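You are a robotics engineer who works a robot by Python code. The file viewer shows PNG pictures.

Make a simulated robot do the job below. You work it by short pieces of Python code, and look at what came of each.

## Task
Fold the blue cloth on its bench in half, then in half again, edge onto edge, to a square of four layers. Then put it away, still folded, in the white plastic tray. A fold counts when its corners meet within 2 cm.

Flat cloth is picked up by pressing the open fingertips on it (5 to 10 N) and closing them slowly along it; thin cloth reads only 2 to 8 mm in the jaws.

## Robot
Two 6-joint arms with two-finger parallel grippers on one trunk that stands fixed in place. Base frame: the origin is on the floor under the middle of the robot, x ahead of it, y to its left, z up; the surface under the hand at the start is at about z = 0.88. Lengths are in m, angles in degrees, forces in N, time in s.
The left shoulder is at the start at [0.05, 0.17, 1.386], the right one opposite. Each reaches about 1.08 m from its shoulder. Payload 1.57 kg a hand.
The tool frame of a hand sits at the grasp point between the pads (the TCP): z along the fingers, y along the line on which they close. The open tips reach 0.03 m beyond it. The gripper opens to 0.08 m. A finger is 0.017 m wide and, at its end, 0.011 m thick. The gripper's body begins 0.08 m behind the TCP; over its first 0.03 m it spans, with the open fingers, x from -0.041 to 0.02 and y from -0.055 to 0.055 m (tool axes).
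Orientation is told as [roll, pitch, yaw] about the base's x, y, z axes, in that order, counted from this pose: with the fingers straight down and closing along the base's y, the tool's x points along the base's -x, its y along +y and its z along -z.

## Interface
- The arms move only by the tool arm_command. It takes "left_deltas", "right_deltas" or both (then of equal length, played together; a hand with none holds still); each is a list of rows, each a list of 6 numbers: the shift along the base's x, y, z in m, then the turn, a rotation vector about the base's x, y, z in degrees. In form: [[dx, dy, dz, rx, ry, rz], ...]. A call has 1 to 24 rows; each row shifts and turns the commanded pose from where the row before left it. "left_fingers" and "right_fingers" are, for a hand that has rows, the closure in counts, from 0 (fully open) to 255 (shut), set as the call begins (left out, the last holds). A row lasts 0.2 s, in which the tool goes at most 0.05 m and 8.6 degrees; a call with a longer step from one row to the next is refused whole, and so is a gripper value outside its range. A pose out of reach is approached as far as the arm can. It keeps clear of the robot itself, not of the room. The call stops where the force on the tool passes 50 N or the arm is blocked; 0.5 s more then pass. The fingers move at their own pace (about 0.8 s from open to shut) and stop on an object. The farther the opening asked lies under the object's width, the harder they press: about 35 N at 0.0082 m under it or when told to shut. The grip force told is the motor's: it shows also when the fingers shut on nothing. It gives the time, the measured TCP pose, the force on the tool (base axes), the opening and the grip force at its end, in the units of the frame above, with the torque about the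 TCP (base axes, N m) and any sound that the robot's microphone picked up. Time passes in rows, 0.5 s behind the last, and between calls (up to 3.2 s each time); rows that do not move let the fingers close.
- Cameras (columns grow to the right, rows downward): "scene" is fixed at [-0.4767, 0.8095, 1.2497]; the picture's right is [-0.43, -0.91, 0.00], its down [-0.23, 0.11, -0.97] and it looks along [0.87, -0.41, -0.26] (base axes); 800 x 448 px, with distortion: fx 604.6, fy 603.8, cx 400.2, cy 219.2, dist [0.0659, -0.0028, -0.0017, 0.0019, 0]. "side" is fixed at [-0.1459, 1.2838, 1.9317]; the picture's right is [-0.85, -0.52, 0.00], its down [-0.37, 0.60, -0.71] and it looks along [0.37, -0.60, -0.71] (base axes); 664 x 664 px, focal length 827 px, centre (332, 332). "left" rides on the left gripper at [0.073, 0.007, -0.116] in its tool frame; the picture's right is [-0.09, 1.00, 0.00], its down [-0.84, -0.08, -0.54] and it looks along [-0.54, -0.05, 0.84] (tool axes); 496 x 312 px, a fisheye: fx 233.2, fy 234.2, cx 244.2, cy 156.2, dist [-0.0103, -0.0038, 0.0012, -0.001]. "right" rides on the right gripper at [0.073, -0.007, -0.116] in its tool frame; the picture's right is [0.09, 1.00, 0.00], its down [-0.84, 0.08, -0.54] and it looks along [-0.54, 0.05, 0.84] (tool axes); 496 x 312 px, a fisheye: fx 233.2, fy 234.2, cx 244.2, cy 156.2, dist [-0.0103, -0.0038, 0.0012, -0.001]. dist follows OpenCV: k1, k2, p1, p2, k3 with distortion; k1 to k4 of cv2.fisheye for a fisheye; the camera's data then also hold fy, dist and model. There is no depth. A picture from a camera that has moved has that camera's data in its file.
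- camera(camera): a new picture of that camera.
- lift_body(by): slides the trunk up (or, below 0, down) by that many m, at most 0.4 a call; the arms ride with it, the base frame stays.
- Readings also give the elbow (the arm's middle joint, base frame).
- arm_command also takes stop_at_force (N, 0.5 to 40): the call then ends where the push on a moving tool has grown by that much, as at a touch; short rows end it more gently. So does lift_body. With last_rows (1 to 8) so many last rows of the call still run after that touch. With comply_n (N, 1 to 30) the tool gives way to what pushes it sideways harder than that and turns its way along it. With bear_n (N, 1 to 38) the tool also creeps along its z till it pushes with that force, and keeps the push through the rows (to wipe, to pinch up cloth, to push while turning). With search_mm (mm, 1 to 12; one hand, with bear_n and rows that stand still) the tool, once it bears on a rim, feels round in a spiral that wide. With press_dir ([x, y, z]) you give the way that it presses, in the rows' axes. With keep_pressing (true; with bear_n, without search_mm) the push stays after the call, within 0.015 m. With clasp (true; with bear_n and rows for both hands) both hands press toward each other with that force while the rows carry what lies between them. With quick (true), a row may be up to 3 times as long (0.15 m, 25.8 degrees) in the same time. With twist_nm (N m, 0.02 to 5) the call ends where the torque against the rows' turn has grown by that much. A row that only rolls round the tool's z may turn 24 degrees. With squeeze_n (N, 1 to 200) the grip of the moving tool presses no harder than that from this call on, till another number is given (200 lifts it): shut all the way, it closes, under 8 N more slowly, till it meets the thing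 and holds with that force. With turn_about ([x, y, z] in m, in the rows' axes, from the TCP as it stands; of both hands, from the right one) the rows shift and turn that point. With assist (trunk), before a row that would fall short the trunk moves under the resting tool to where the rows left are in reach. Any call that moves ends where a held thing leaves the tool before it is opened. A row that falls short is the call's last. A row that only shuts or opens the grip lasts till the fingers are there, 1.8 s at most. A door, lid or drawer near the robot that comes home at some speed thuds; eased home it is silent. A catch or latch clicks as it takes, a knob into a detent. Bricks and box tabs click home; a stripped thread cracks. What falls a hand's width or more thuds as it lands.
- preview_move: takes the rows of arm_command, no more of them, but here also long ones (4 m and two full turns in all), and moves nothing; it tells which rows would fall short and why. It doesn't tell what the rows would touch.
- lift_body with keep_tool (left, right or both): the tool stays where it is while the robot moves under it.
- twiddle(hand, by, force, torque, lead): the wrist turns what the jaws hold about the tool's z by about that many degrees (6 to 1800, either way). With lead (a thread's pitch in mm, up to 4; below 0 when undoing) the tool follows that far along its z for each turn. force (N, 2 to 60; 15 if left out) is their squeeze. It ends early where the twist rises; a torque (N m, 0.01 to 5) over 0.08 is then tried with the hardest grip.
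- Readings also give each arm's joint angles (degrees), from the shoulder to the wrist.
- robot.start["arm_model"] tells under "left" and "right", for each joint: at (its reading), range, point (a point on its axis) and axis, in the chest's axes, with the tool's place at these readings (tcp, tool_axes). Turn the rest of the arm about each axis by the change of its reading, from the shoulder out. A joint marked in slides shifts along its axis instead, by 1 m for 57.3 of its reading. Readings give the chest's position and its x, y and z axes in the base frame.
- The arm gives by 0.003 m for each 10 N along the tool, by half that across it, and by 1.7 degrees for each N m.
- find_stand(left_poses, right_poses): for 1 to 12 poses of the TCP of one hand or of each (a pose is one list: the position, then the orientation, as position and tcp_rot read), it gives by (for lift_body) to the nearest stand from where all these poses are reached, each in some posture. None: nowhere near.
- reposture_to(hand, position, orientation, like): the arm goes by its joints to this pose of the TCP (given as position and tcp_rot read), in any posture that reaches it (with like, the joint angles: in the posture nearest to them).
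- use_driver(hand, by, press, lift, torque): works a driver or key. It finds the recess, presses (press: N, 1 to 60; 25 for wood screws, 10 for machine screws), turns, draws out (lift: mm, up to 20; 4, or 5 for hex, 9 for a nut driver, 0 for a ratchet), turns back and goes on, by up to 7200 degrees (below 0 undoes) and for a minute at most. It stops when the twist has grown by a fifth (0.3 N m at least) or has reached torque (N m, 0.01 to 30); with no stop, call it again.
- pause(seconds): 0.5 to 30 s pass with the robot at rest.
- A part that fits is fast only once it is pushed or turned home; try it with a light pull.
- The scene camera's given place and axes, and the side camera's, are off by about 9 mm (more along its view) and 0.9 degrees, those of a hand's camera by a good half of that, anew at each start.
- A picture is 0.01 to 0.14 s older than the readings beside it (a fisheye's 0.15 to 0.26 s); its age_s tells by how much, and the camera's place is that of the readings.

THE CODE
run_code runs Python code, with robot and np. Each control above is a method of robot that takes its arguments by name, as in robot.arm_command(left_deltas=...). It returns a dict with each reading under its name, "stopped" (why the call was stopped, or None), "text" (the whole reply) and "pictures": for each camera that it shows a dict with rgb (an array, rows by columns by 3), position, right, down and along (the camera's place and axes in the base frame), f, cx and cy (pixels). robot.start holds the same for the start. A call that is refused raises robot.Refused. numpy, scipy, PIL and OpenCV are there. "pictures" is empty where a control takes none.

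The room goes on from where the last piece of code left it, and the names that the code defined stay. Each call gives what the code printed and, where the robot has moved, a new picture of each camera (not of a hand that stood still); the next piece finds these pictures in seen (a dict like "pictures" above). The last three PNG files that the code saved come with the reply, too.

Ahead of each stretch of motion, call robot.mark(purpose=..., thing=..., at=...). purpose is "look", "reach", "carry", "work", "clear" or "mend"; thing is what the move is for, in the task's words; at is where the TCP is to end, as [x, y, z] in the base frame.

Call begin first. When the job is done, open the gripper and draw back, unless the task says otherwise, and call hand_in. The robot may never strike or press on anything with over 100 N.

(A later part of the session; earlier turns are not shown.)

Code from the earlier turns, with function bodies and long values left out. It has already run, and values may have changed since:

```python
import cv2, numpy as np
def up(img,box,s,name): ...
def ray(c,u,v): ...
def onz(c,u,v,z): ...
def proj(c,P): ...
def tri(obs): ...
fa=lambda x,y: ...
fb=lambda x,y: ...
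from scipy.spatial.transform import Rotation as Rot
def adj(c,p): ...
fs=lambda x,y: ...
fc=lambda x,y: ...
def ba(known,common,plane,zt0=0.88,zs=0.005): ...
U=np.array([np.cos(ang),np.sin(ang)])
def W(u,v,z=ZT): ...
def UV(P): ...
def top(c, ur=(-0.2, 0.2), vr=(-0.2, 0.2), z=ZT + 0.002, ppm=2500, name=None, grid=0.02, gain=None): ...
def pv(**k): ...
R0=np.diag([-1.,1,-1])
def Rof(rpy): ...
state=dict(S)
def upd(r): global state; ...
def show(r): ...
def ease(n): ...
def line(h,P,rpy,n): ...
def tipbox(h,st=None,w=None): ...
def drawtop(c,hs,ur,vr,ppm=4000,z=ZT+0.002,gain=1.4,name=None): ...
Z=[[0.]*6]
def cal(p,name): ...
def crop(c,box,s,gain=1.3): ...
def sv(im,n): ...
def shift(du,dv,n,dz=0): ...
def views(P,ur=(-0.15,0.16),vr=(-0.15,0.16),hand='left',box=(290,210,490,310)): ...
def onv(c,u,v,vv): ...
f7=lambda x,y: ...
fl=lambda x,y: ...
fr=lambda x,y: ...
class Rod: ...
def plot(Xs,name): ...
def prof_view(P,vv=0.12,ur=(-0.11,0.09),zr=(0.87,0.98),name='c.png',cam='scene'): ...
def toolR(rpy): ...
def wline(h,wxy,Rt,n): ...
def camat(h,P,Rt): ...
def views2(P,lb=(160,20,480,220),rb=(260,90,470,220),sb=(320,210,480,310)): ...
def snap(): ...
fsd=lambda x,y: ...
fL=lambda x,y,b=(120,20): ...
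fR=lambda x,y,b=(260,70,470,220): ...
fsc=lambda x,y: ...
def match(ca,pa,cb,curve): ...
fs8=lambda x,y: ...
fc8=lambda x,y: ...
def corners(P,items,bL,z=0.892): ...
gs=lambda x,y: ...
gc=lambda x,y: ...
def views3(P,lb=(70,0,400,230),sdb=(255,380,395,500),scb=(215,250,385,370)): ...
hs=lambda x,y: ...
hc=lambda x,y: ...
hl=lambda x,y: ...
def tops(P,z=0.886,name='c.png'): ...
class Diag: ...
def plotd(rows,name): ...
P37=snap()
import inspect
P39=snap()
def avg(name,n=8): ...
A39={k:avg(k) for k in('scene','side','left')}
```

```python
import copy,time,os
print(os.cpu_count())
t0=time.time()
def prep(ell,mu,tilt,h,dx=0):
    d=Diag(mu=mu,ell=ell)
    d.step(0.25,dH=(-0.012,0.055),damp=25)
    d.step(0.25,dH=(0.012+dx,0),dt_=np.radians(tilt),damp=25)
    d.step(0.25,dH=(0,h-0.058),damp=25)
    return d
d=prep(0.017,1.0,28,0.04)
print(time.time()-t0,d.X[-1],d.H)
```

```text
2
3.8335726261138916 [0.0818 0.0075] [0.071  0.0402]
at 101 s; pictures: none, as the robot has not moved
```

```python
def rel(d,op=0.05,T=0.5,fw=0):
    Xs=[d.X.copy()];d.grip=False
    d.step(T/2,open1=(0.0125+op)/2,dH=(fw/2,0));Xs.append(d.X.copy())
    d.step(T/2,open1=op,dH=(fw/2,0));Xs.append(d.X.copy())
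    d.step(0.4,dH=(0,0.07));Xs.append(d.X.copy())
    return Xs
rows=[];t0=time.time()
for tilt,h in[(0,0.065),(28,0.06),(28,0.04),(45,0.04),(45,0.02)]:
    d=prep(0.017,1.0,tilt,h);Xs=rel(d)
    lab='tilt %d h %.3f tip %.3f'%(tilt,h,d.X[-1,0]);print(lab,time.time()-t0);rows.append((lab,Xs))
plotd(rows,'a.png')
```

```text
tilt 0 h 0.065 tip 0.091 6.830204725265503
tilt 28 h 0.060 tip 0.145 13.64583683013916
tilt 28 h 0.040 tip 0.120 20.863491535186768
tilt 45 h 0.040 tip 0.124 27.967406511306763
tilt 45 h 0.020 tip 0.164 35.52221989631653
at 101 s; pictures: a.png
```

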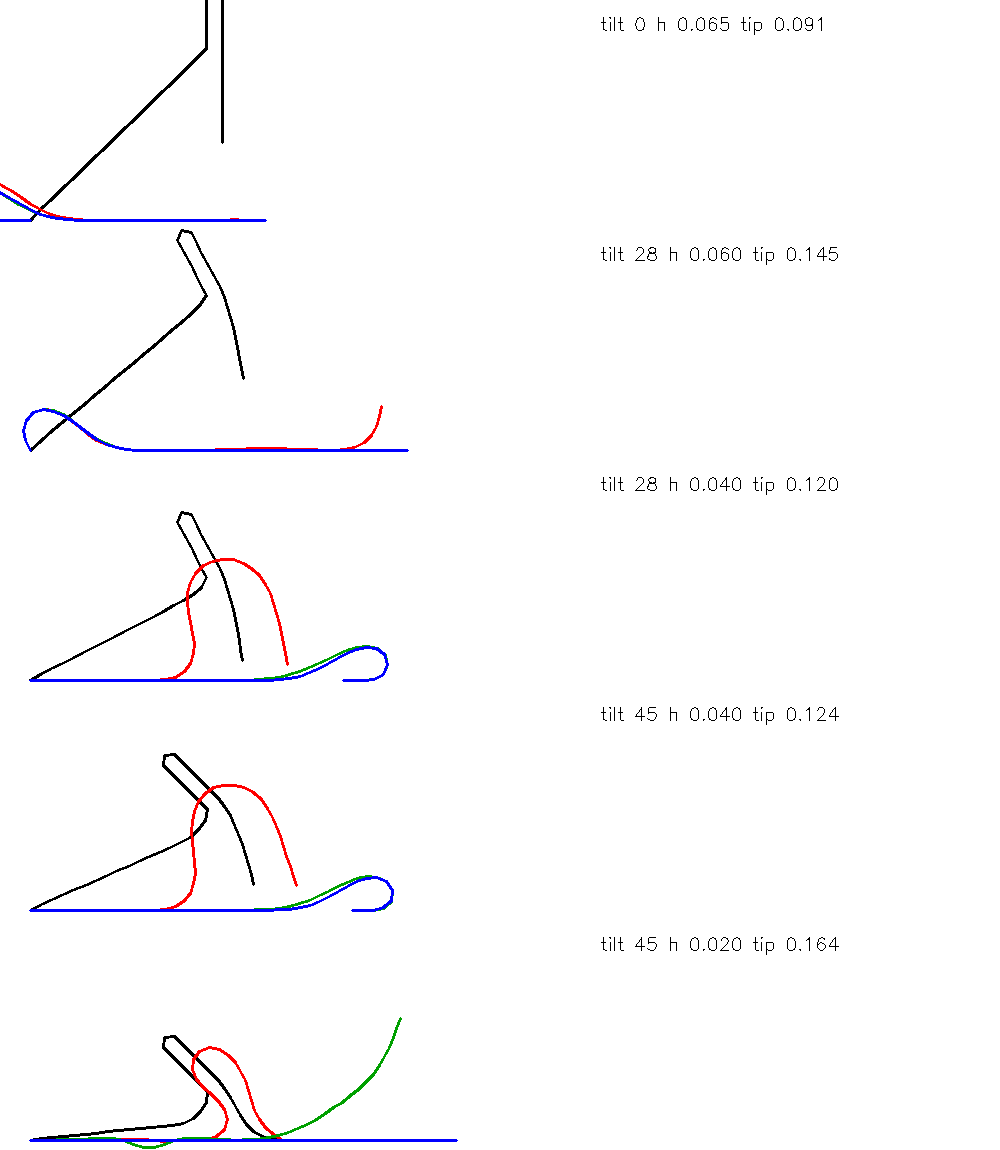

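```python
p,e=tri([(cal(P37,'scene'),245+470/7,265+490/7),(cal(P37,'side'),280+465/8,405+402/8)]);print('L3 tip P37',UV(p),e)
p,e=tri([(cal(A39,'scene'),245+765/10,280+465/10),(cal(A39,'side'),280+(1385-880)/8,405+350/8)]);print('L4 tip now',UV(p),e)
p,e=tri([(cal(A39,'scene'),245+1020/10,280+760/10),(cal(A39,'side'),280+(1695-880)/8,405+490/8)]);print('c1 now',UV(p),e)
t0=time.time()
d0=Diag(mu=1.0,ell=0.017)
d0.step(0.25,dH=(-0.012,0.04),dt_=np.radians(25),damp=25);S=[d0.X.copy()]
d0.step(0.25,dH=(0,-0.014),damp=25);S.append(d0.X.copy())
d0.step(0.3,dH=(-0.012,-0.018),dt_=np.radians(-25),damp=25);S.append(d0.X.copy())
d0.step(0.3,dH=(0.024,0),damp=25);S.append(d0.X.copy())
rows=[('prep',S)]
for gap in(0.008,0.004,0.002,0.0005):
    d=copy.deepcopy(d0);d.step(0.15,dH=(0,d.r+gap-d.H[1]),damp=25)
    Xs=rel(d,op=0.07,T=0.7,fw=0.029)
    lab='gap %.4f tip %.3f'%(gap,d.X[-1,0]);print(lab,time.time()-t0);rows.append((lab,Xs))
plotd(rows,'a.png')
```

```text
L3 tip P37 [-0.0268  0.3288  0.8915] [0.0014, 0.0014]
L4 tip now [-0.0365  0.323   0.9015] [0.0006, 0.0006]
c1 now [-0.0921  0.3551  0.8853] [0.0001, 0.0001]
gap 0.0080 tip 0.072 11.417186975479126
gap 0.0040 tip 0.069 17.303532361984253
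gap 0.0020 tip 0.072 22.94622254371643
gap 0.0005 tip 0.071 28.73207688331604
at 101 s; pictures: a.png
```

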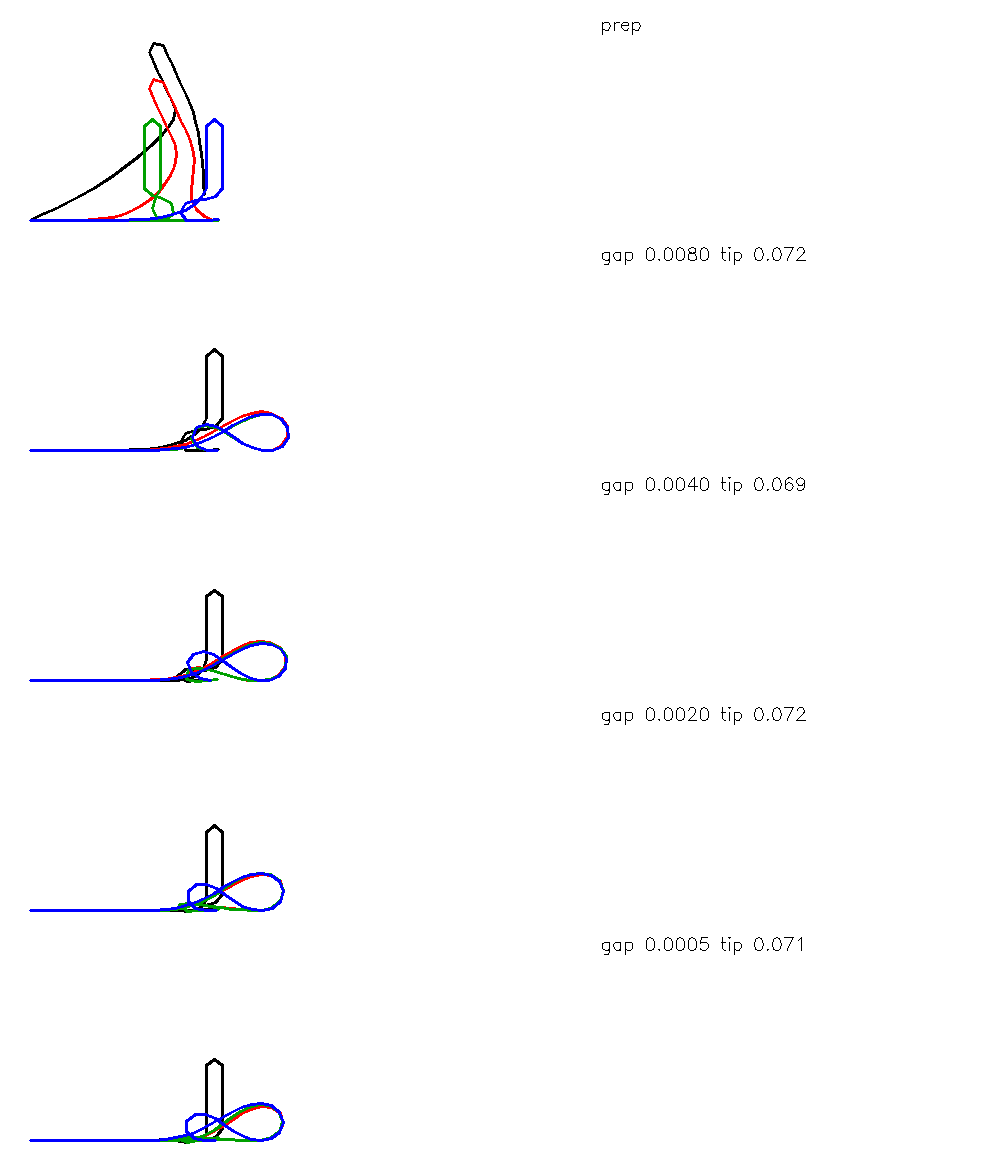

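```python
fb_=np.array([np.cos(np.radians(189.9)),np.sin(np.radians(189.9)),0]);lb_=np.cross(fb_,[0,0,1.])
print(fb_@np.array([*U,0]) if len(U)==2 else fb_@U, lb_)
p0=np.array(state['left_position']);Rv=Rof([0,0,-80.1])
th=26
Rt=Rot.from_rotvec(lb_*np.radians(th))*Rv
wxy=(p0-fb_*(0.25*np.sin(np.radians(th))+0.002))[:2]
rows,pts=wline('left',wxy,Rt,6)
print(np.round(rows,4),pts[-1])
print(robot.preview_move(left_deltas=rows)['text'])
```

```text
-0.8526401643540924 [-0.1719  0.9851  0.    ]
[[ 0.0014  0.0002  0.0004 -0.5142  2.9462  0.    ]
 [ 0.0021  0.0004  0.0017 -0.7695  4.4092  0.    ]
 [ 0.0028  0.0005  0.0037 -0.917   5.2539  0.    ]
 [ 0.0032  0.0006  0.0056 -0.917   5.2539  0.    ]
 [ 0.0031  0.0005  0.0061 -0.7695  4.4092  0.    ]
 [ 0.0024  0.0004  0.0048 -0.5142  2.9462  0.    ]] [0.2871 0.5922 0.9672]
every row is in reach
at 101 s; pictures: scene, side
```

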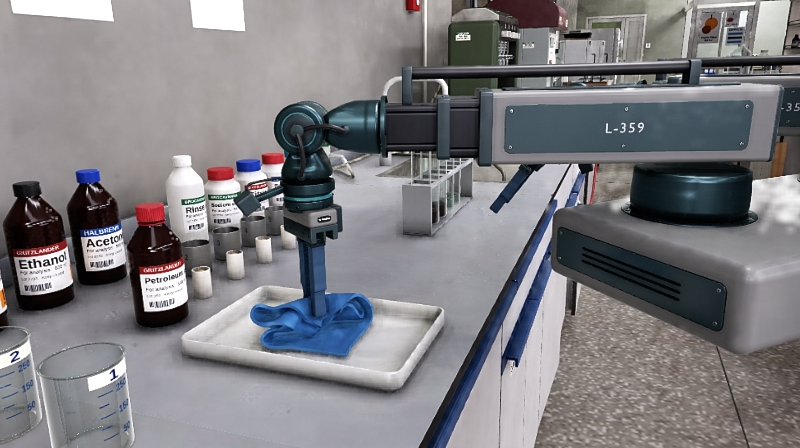

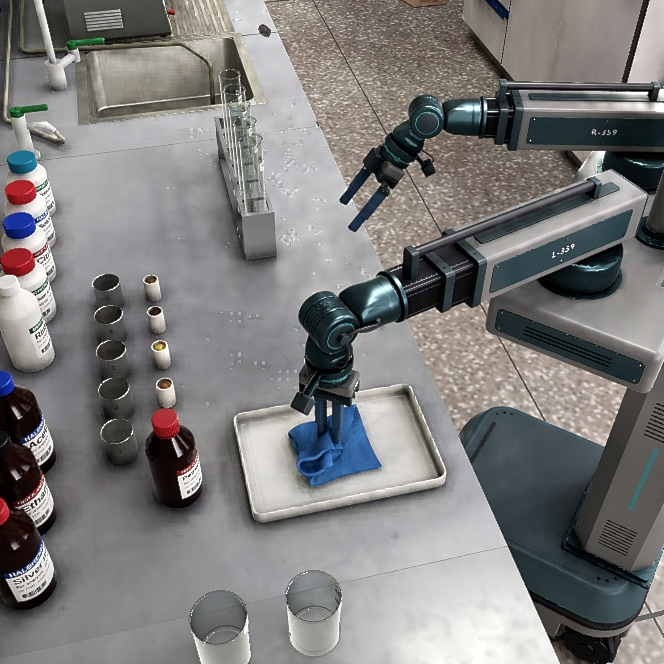

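```python
robot.mark(purpose="carry",thing="blue cloth",at=[float(x) for x in pts[-1]])
r=upd(robot.arm_command(left_deltas=rows));show(r)
P40=snap()
def views4(P):
    sv(np.hstack([crop(P['scene'],(235,255,385,370),6,1.3),crop(P['side'],(275,390,395,505),6,1.3)]),'b.png')
    sv(crop(P['left'],(70,0,400,230),4,1.4),'a.png')
views4(P40)
```

```text
stopped: None t 102.5 chest z 1.1633
left uvz [-0.0021  0.2982  0.9662] rot [-26.0, 0.0, -80.0] F [-0.1, 0.4, -1.0] T [0.02, -0.14, -0.02] open 0.0124 gf 18.3 q [52.8, 0.0, 3.8, 4.8, -18.3, -108.8, -135.8]
right uvz [-0.1556 -0.2014  0.9846] rot [-0.1, -35.2, 41.8] F [0.3, -0.5, 0.4] T [-0.05, -0.03, 0.0] open 0.0801 gf 0.0 q [-29.5, 0.0, 0.3, 0.3, 8.4, -55.6, -14.8]
at 102 s; pictures: scene, left, side, b.png, a.png
```

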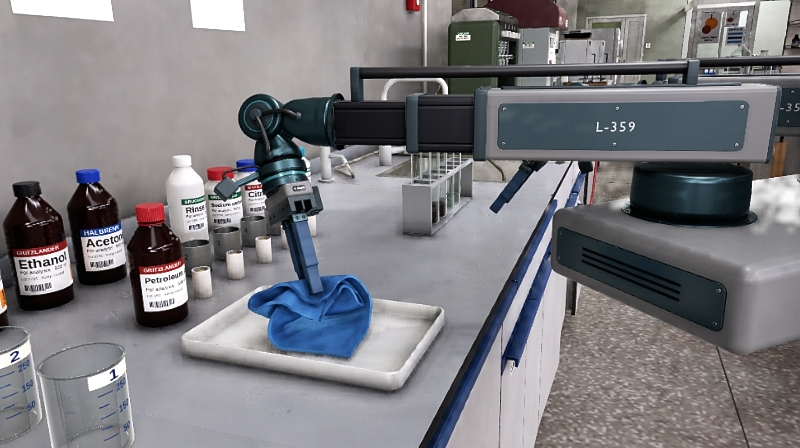

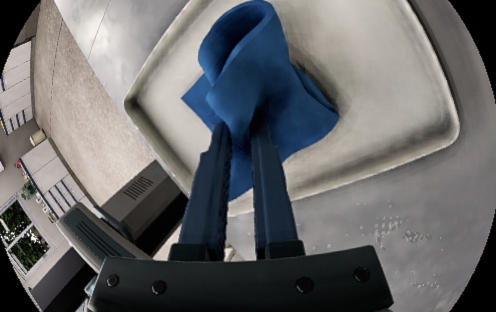

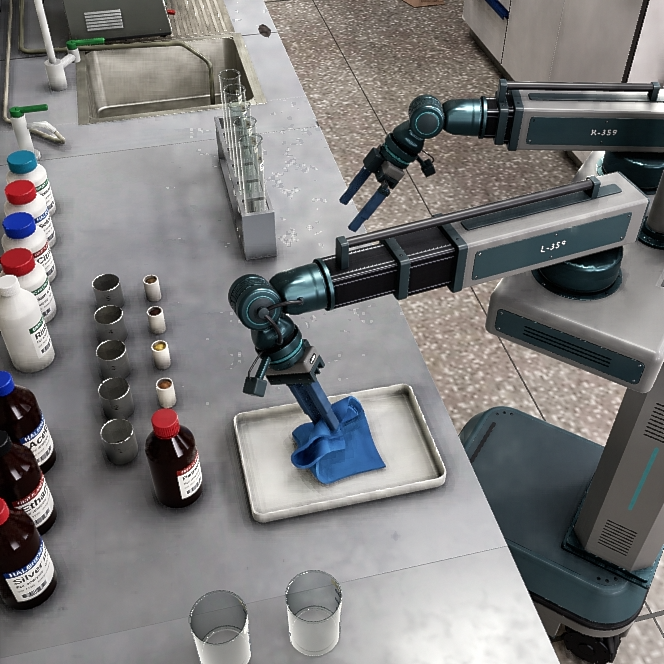

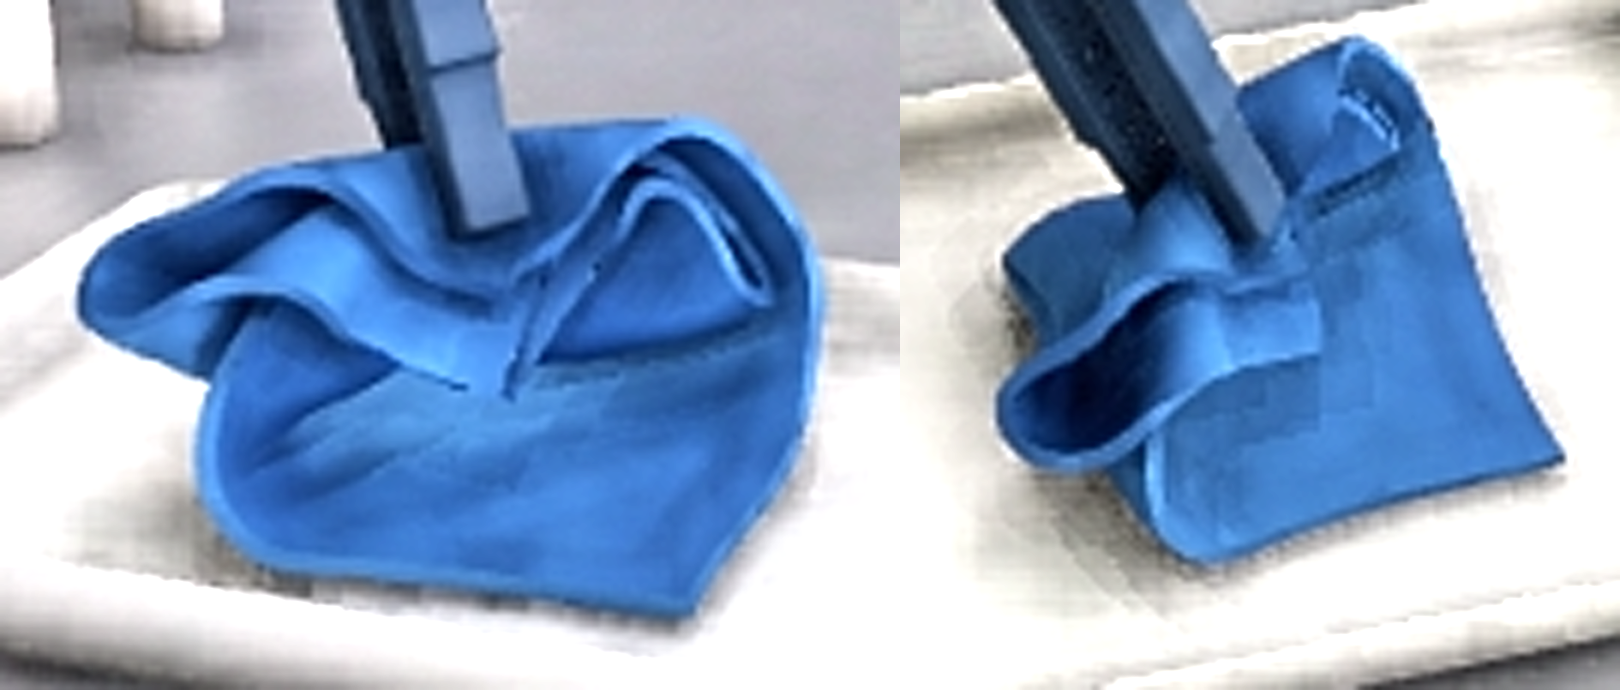

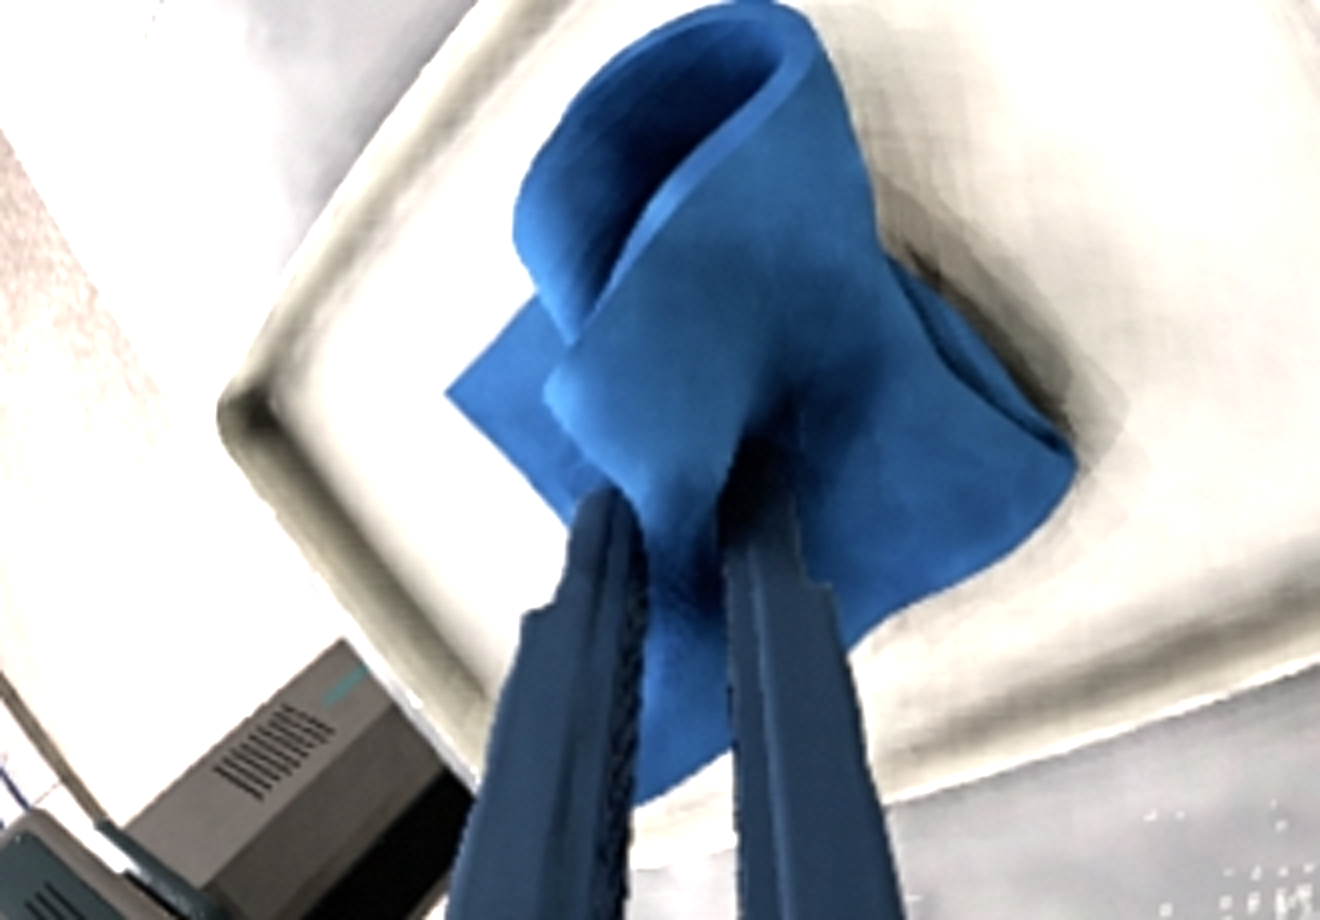

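```python
def t4(P,sc,sd,lf=None):
    obs=[(cal(P,'scene'),235+sc[0]/6,255+sc[1]/6),(cal(P,'side'),275+(sd[0]-900)/6,390+sd[1]/6)]
    if lf: obs.append((P['left'],70+lf[0]/4,lf[1]/4))
    p,e=tri(obs);return p,e
def tipP():
    return np.array(state['left_position'])+0.03*(Rof(state['left_tcp_rot']).as_matrix()@R0)[:,2]
lat=np.array([-lb_[0],-lb_[1],0]);lat=lat if UV(lat+W(0,0,0))[1]>0 else -lat
def relp(p):
    d=p-tipP();return np.round([d@fb_,d@lat,d[2]],4)
print('tips',UV(tipP()))
for nm,sc,sd in[('L3',(495,405),(1320,352)),('c1',(693,615),(1563,458))]:
    p,e=t4(P40,sc,sd);print(nm,UV(p),relp(p),e)
sv(np.hstack([crop(avg('scene'),(275,275,365,340),10,1.3),crop(avg('side'),(305,410,370,475),10,1.3)]),'b.png')
```

```text
tips [-0.0133  0.3051  0.9392]
L3 [-0.0372  0.3322  0.912 ] [ 0.0345  0.0107 -0.0273] [0.0003, 0.0003]
c1 [-0.0977  0.356   0.8849] [ 0.0985 -0.0006 -0.0543] [0.0, 0.0]
at 102 s; pictures: b.png
```

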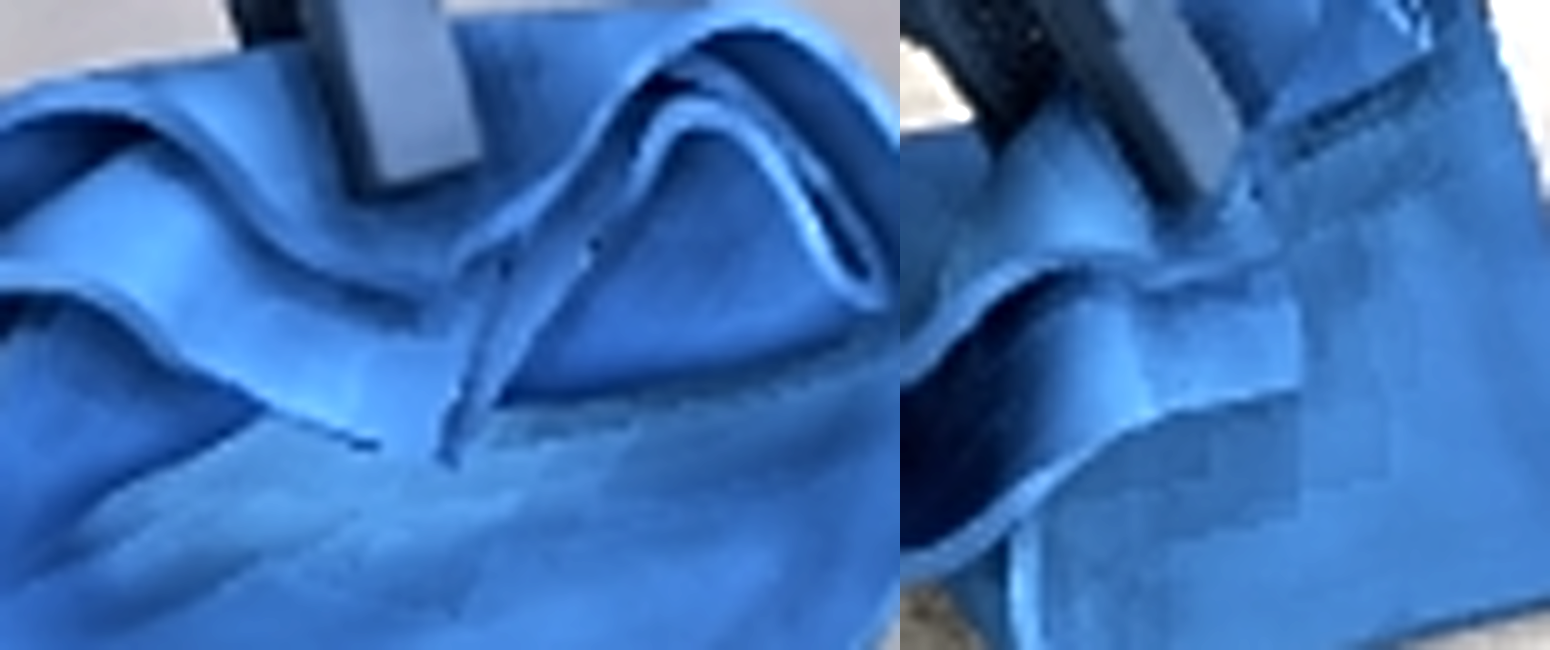

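```python
def tiltpath(ths,fw,lt=None):
    # fingertip path: tilt angles ths (deg), forward offsets fw from the present fingertip place; wrist centre level
    p0=np.array(state['left_position']);r0=Rof(state['left_tcp_rot']);t0=tipP()
    wz=(p0-0.22*(r0.as_matrix()@R0)[:,2])[2];rows=[];pp=p0;rp=r0
    for i,(th,x) in enumerate(zip(ths,fw)):
        r=Rot.from_rotvec(lb_*np.radians(th))*Rv;z=(r.as_matrix()@R0)[:,2]
        t=t0+fb_*x+(0 if lt is None else lat*lt[i]);t[2]=wz+0.25*z[2];p=t-0.03*z
        rows.append([float(a) for a in [*(p-pp),*np.degrees((r*rp.inv()).as_rotvec())]]);pp=p;rp=r
    return rows,pp
robot.mark(purpose="carry",thing="blue cloth",at=[float(x) for x in (*(tipP()+fb_*0.006)[:2],0.9275)])
r=upd(robot.lift_body(by=-0.017));show(r)
rows,pe=tiltpath([25.5,24.3,22,19,15,10.5,6,2.3,0],[0.004,0.009,0.011,0.009,0.007,0.006,0.006,0.006,0.006])
r=upd(robot.arm_command(left_deltas=rows+Z*2));show(r);print(r.get('left_mean force'))
P41=snap();views4(P41)
```

```text
stopped: None t 103.4 chest z 1.1468
left uvz [-0.0015  0.2963  0.9495] rot [-26.0, 0.0, -80.0] F [0.3, -0.6, 0.0] T [0.01, -0.06, -0.05] open 0.0124 gf 18.6 q [52.7, 0.0, 3.8, 4.8, -18.3, -108.8, -135.7]
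right uvz [-0.1556 -0.2005  0.9671] rot [-0.1, -35.2, 41.8] F [-0.2, 0.4, 0.3] T [0.03, 0.02, 0.0] open 0.0801 gf 0.1 q [-29.6, 0.0, 0.2, 0.3, 8.4, -55.6, -14.8]
stopped: None t 105.8 chest z 1.1471
left uvz [-0.0199  0.306   0.9276] rot [0.1, 0.3, -79.9] F [-1.0, -1.3, 8.2] T [-0.06, 0.14, 0.04] open 0.0119 gf 19.4 q [62.3, 0.0, 1.5, 2.5, -0.1, -89.6, -142.2]
right uvz [-0.1559 -0.2009  0.9676] rot [-0.1, -35.3, 41.8] F [0.1, -0.7, -0.6] T [0.04, 0.01, 0.05] open 0.0801 gf 0.1 q [-29.6, 0.0, 0.2, 0.3, 8.4, -55.6, -14.8]
[-1.56, -0.76, 7.3]
at 106 s; pictures: scene, right, left, side, b.png, a.png
```

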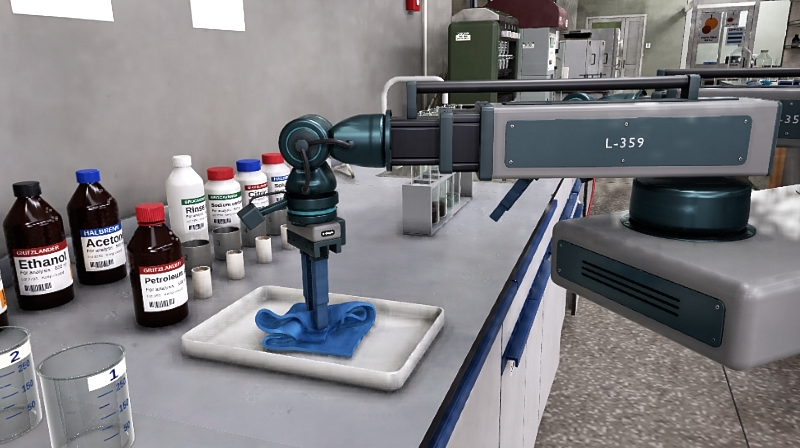

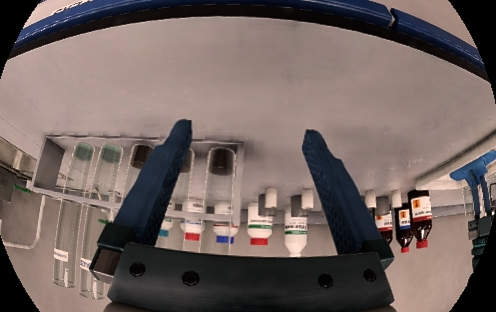

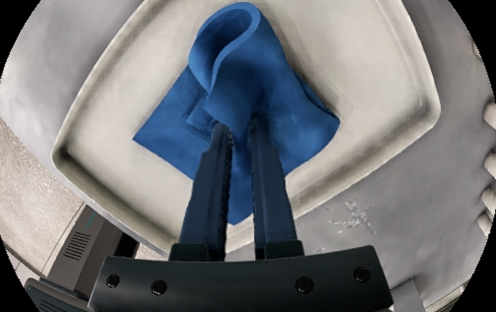

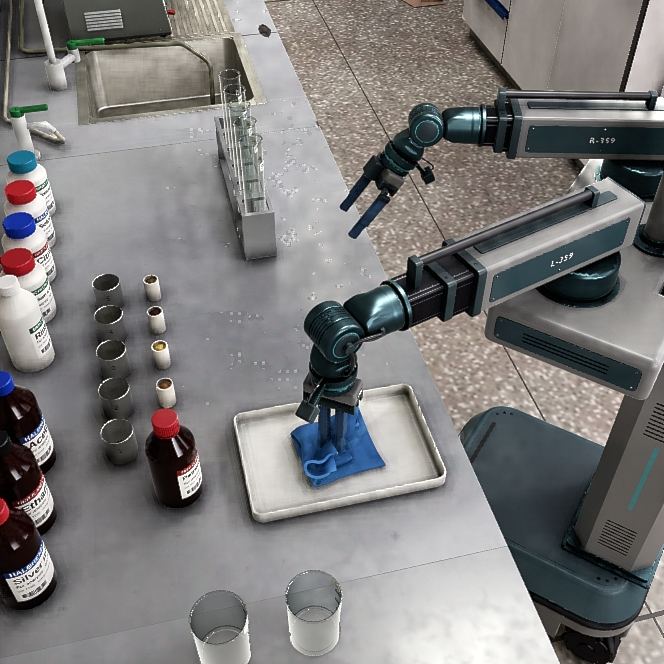

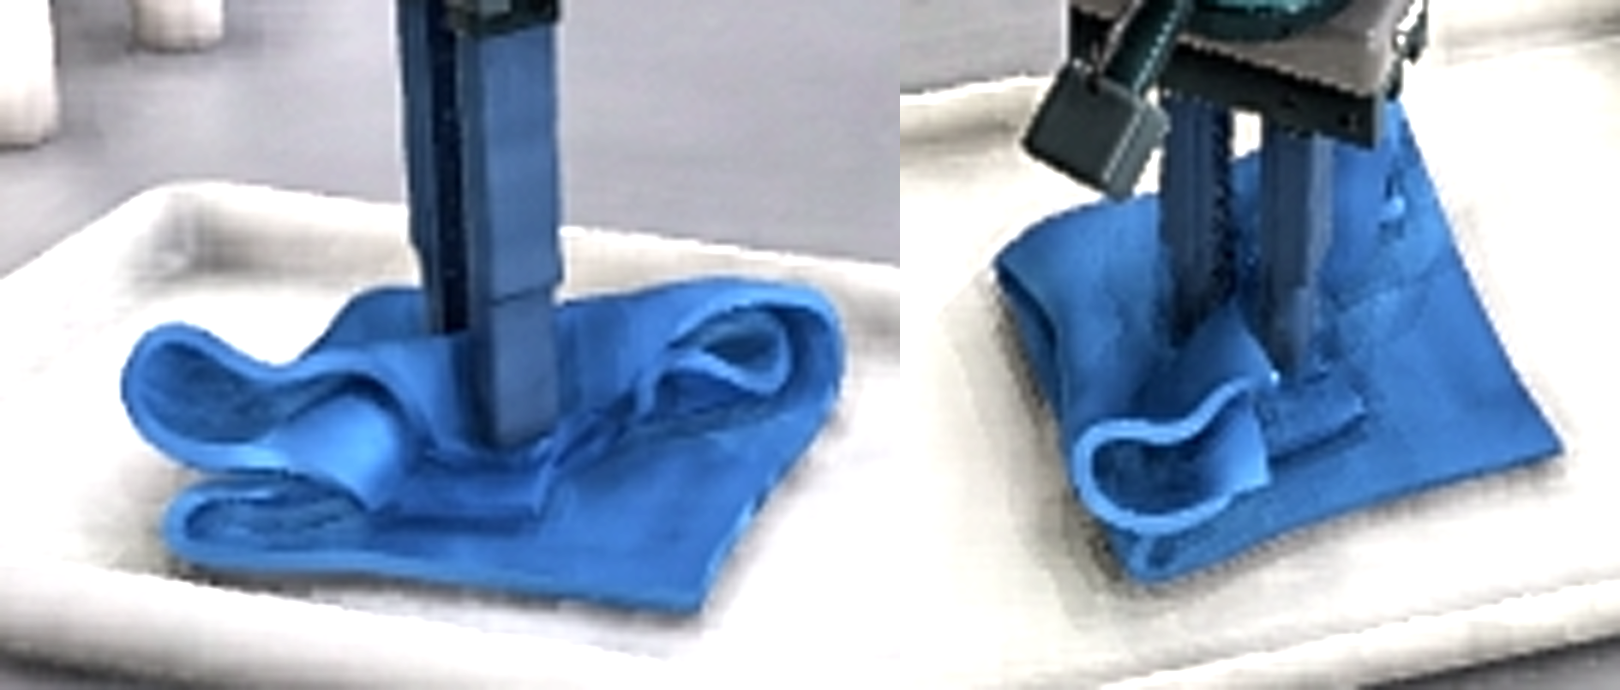

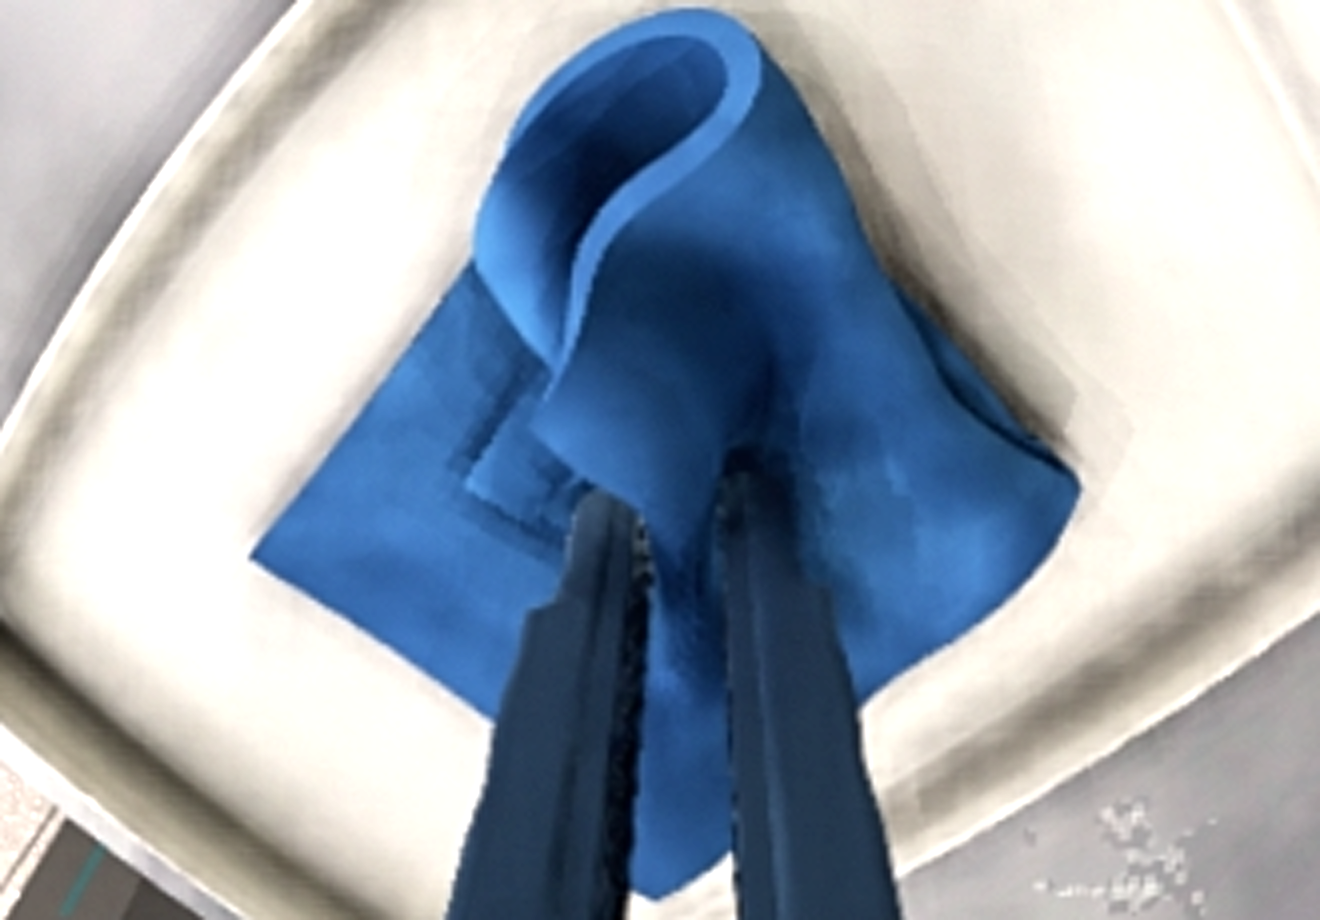

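```python
print('tips',UV(tipP()))
for nm,sc,sd,lf in[('L3',(540,510),(1362,412),(467,487)),('c1',(697,612),(1563,452),(250,558))]:
    p,e=t4(P41,sc,sd);print(nm,UV(p),relp(p),e)
    p,e=t4(P41,sc,sd,lf);print(nm,UV(p),relp(p),e)
A41={k:avg(k) for k in('scene','side','left')}
sv(np.hstack([crop(A41['scene'],(280,300,365,360),11,1.3),crop(A41['side'],(310,425,370,485),11,1.3)]),'b.png')
sv(crop(A41['left'],(160,70,290,170),10,1.8),'a.png')
tops(A41,0.892)
```

```text
tips [-0.0198  0.3061  0.8976]
L3 [-0.0486  0.3355  0.8897] [ 0.0399  0.01   -0.0079] [0.0006, 0.0006]
L3 [-0.0492  0.3363  0.8907] [ 0.0408  0.0103 -0.0069] [0.0004, 0.0012, 0.0009]
c1 [-0.0979  0.3544  0.885 ] [ 0.0919  0.0003 -0.0126] [0.0002, 0.0002]
c1 [-0.0986  0.3544  0.8859] [ 0.0925 -0.     -0.0117] [0.0011, 0.0007, 0.0017]
at 106 s; pictures: b.png, a.png, c.png
```

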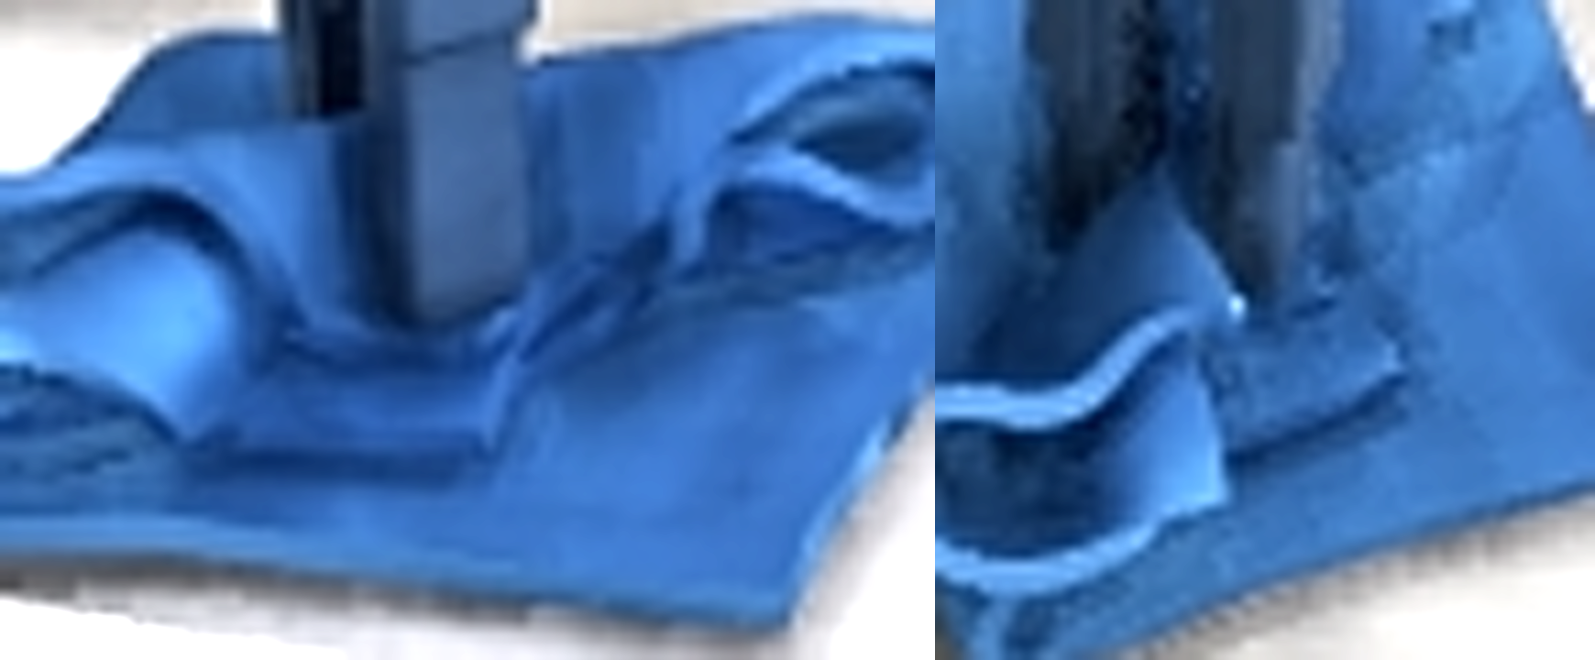

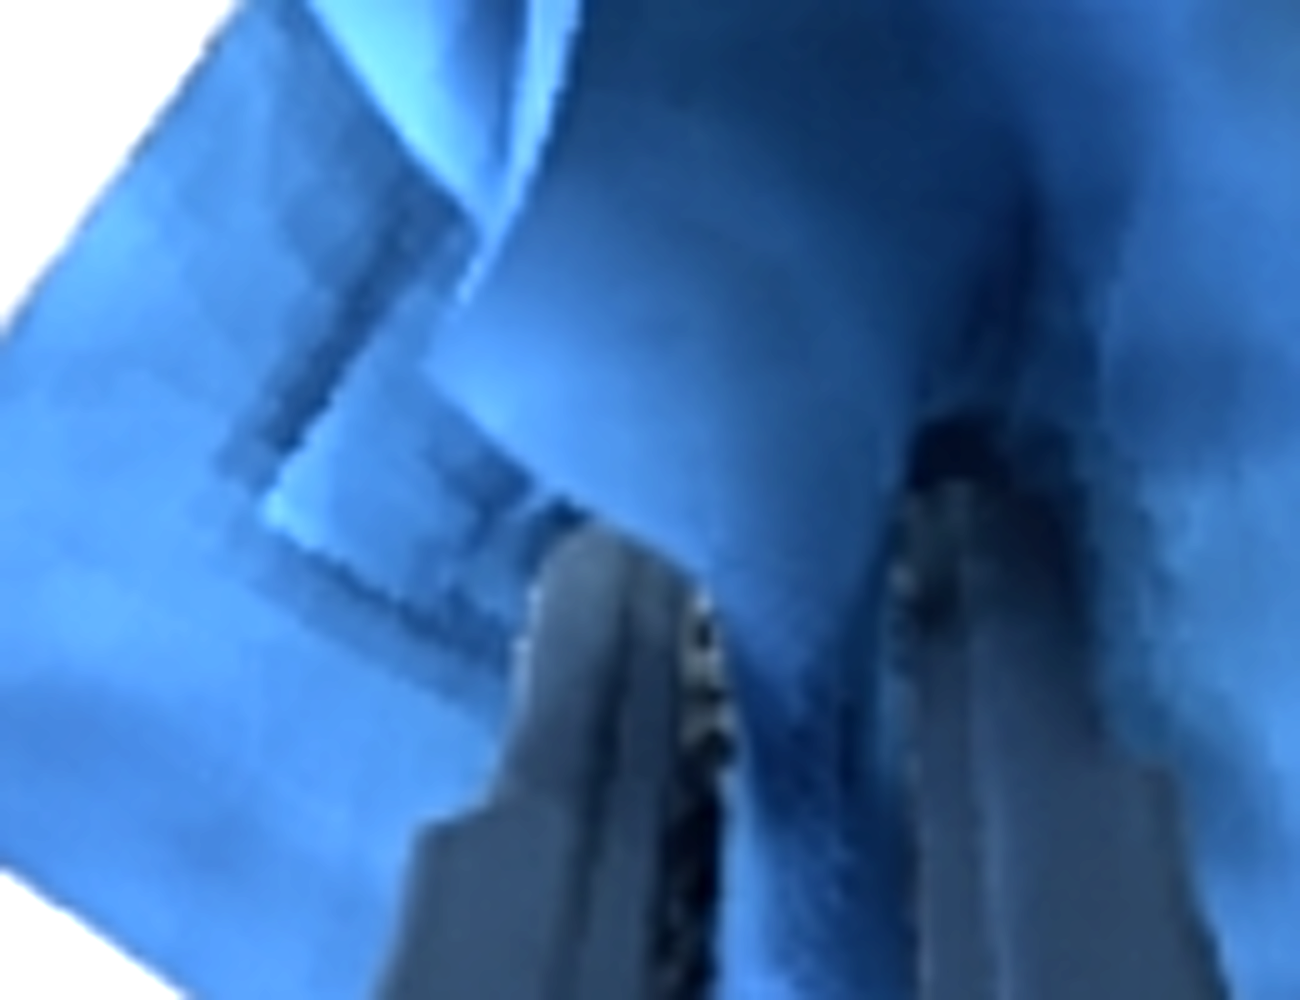

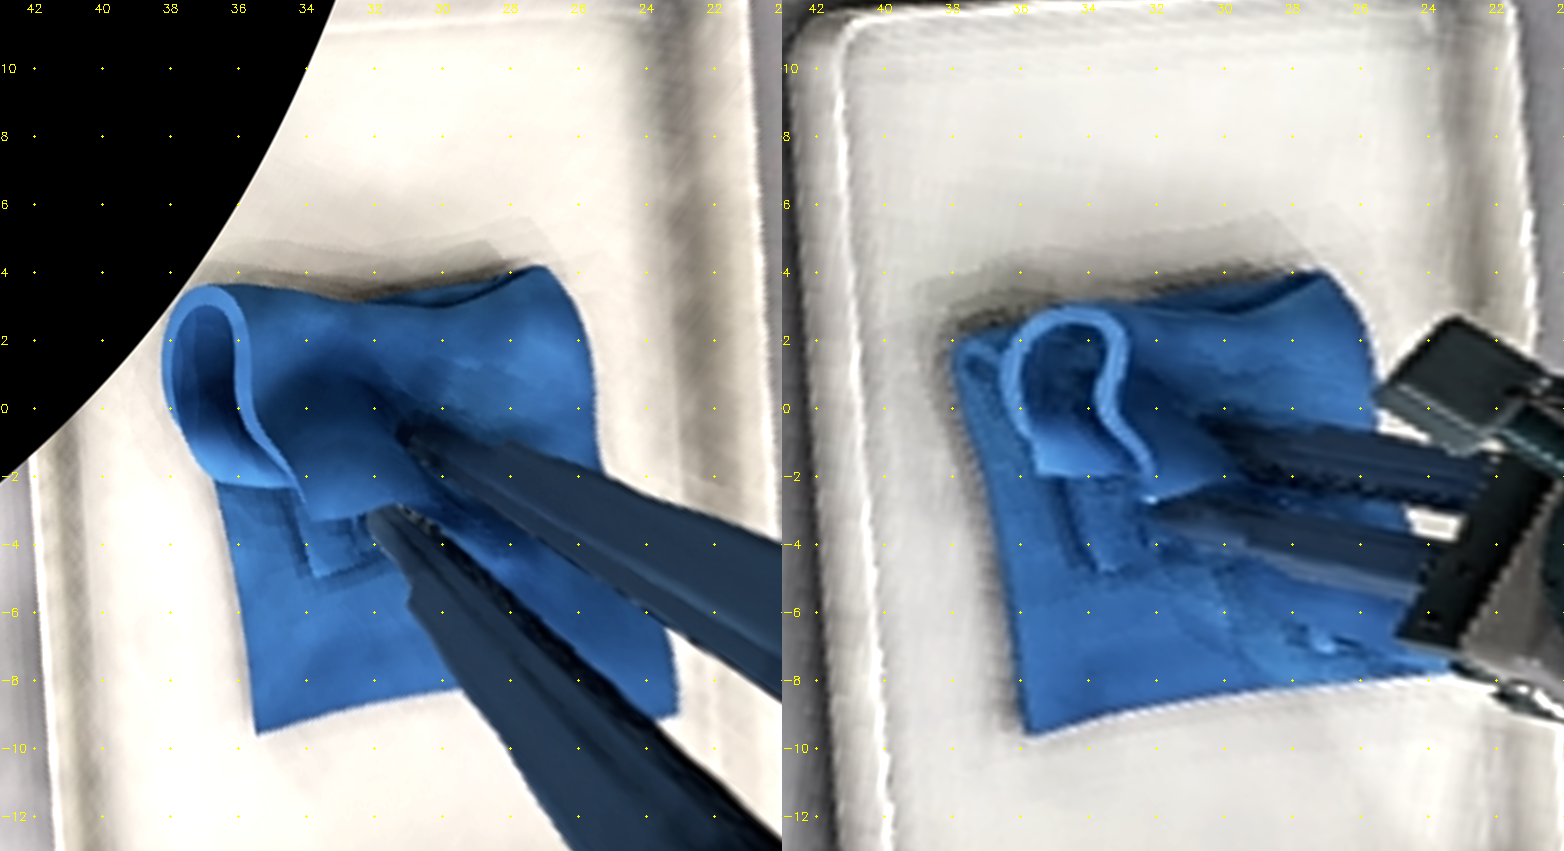

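```python
def cnt(o): return int(round(255*(1-o/0.08)))
def fwd(ds,dl=None): return [[float(a) for a in [*(fb_*d+(0 if dl is None else lat*dl[i])),0,0,0]] for i,d in enumerate(ds)]
robot.mark(purpose="carry",thing="blue cloth",at=[float(x) for x in np.array(state['left_position'])+fb_*0.028])
r=upd(robot.arm_command(left_deltas=fwd([0.004])+Z*3,left_fingers=cnt(0.021)));show(r);print(r.get('left_mean force'))
P42=snap();views4(P42)
```

```text
stopped: None t 106.7 chest z 1.147
left uvz [-0.0216  0.309   0.9264] rot [0.3, 0.3, -80.0] F [0.4, -0.7, 3.7] T [0.01, 0.03, -0.03] open 0.0216 gf 2.1 q [62.6, 0.0, 1.5, 2.4, 0.0, -89.5, -142.6]
right uvz [-0.1557 -0.2008  0.9674] rot [-0.1, -35.3, 41.8] F [0.3, -0.1, -1.1] T [0.02, -0.01, 0.0] open 0.0801 gf 0.1 q [-29.6, 0.0, 0.2, 0.3, 8.4, -55.6, -14.8]
[-0.47, -0.11, 5.04]
at 107 s; pictures: scene, left, side, b.png, a.png
```

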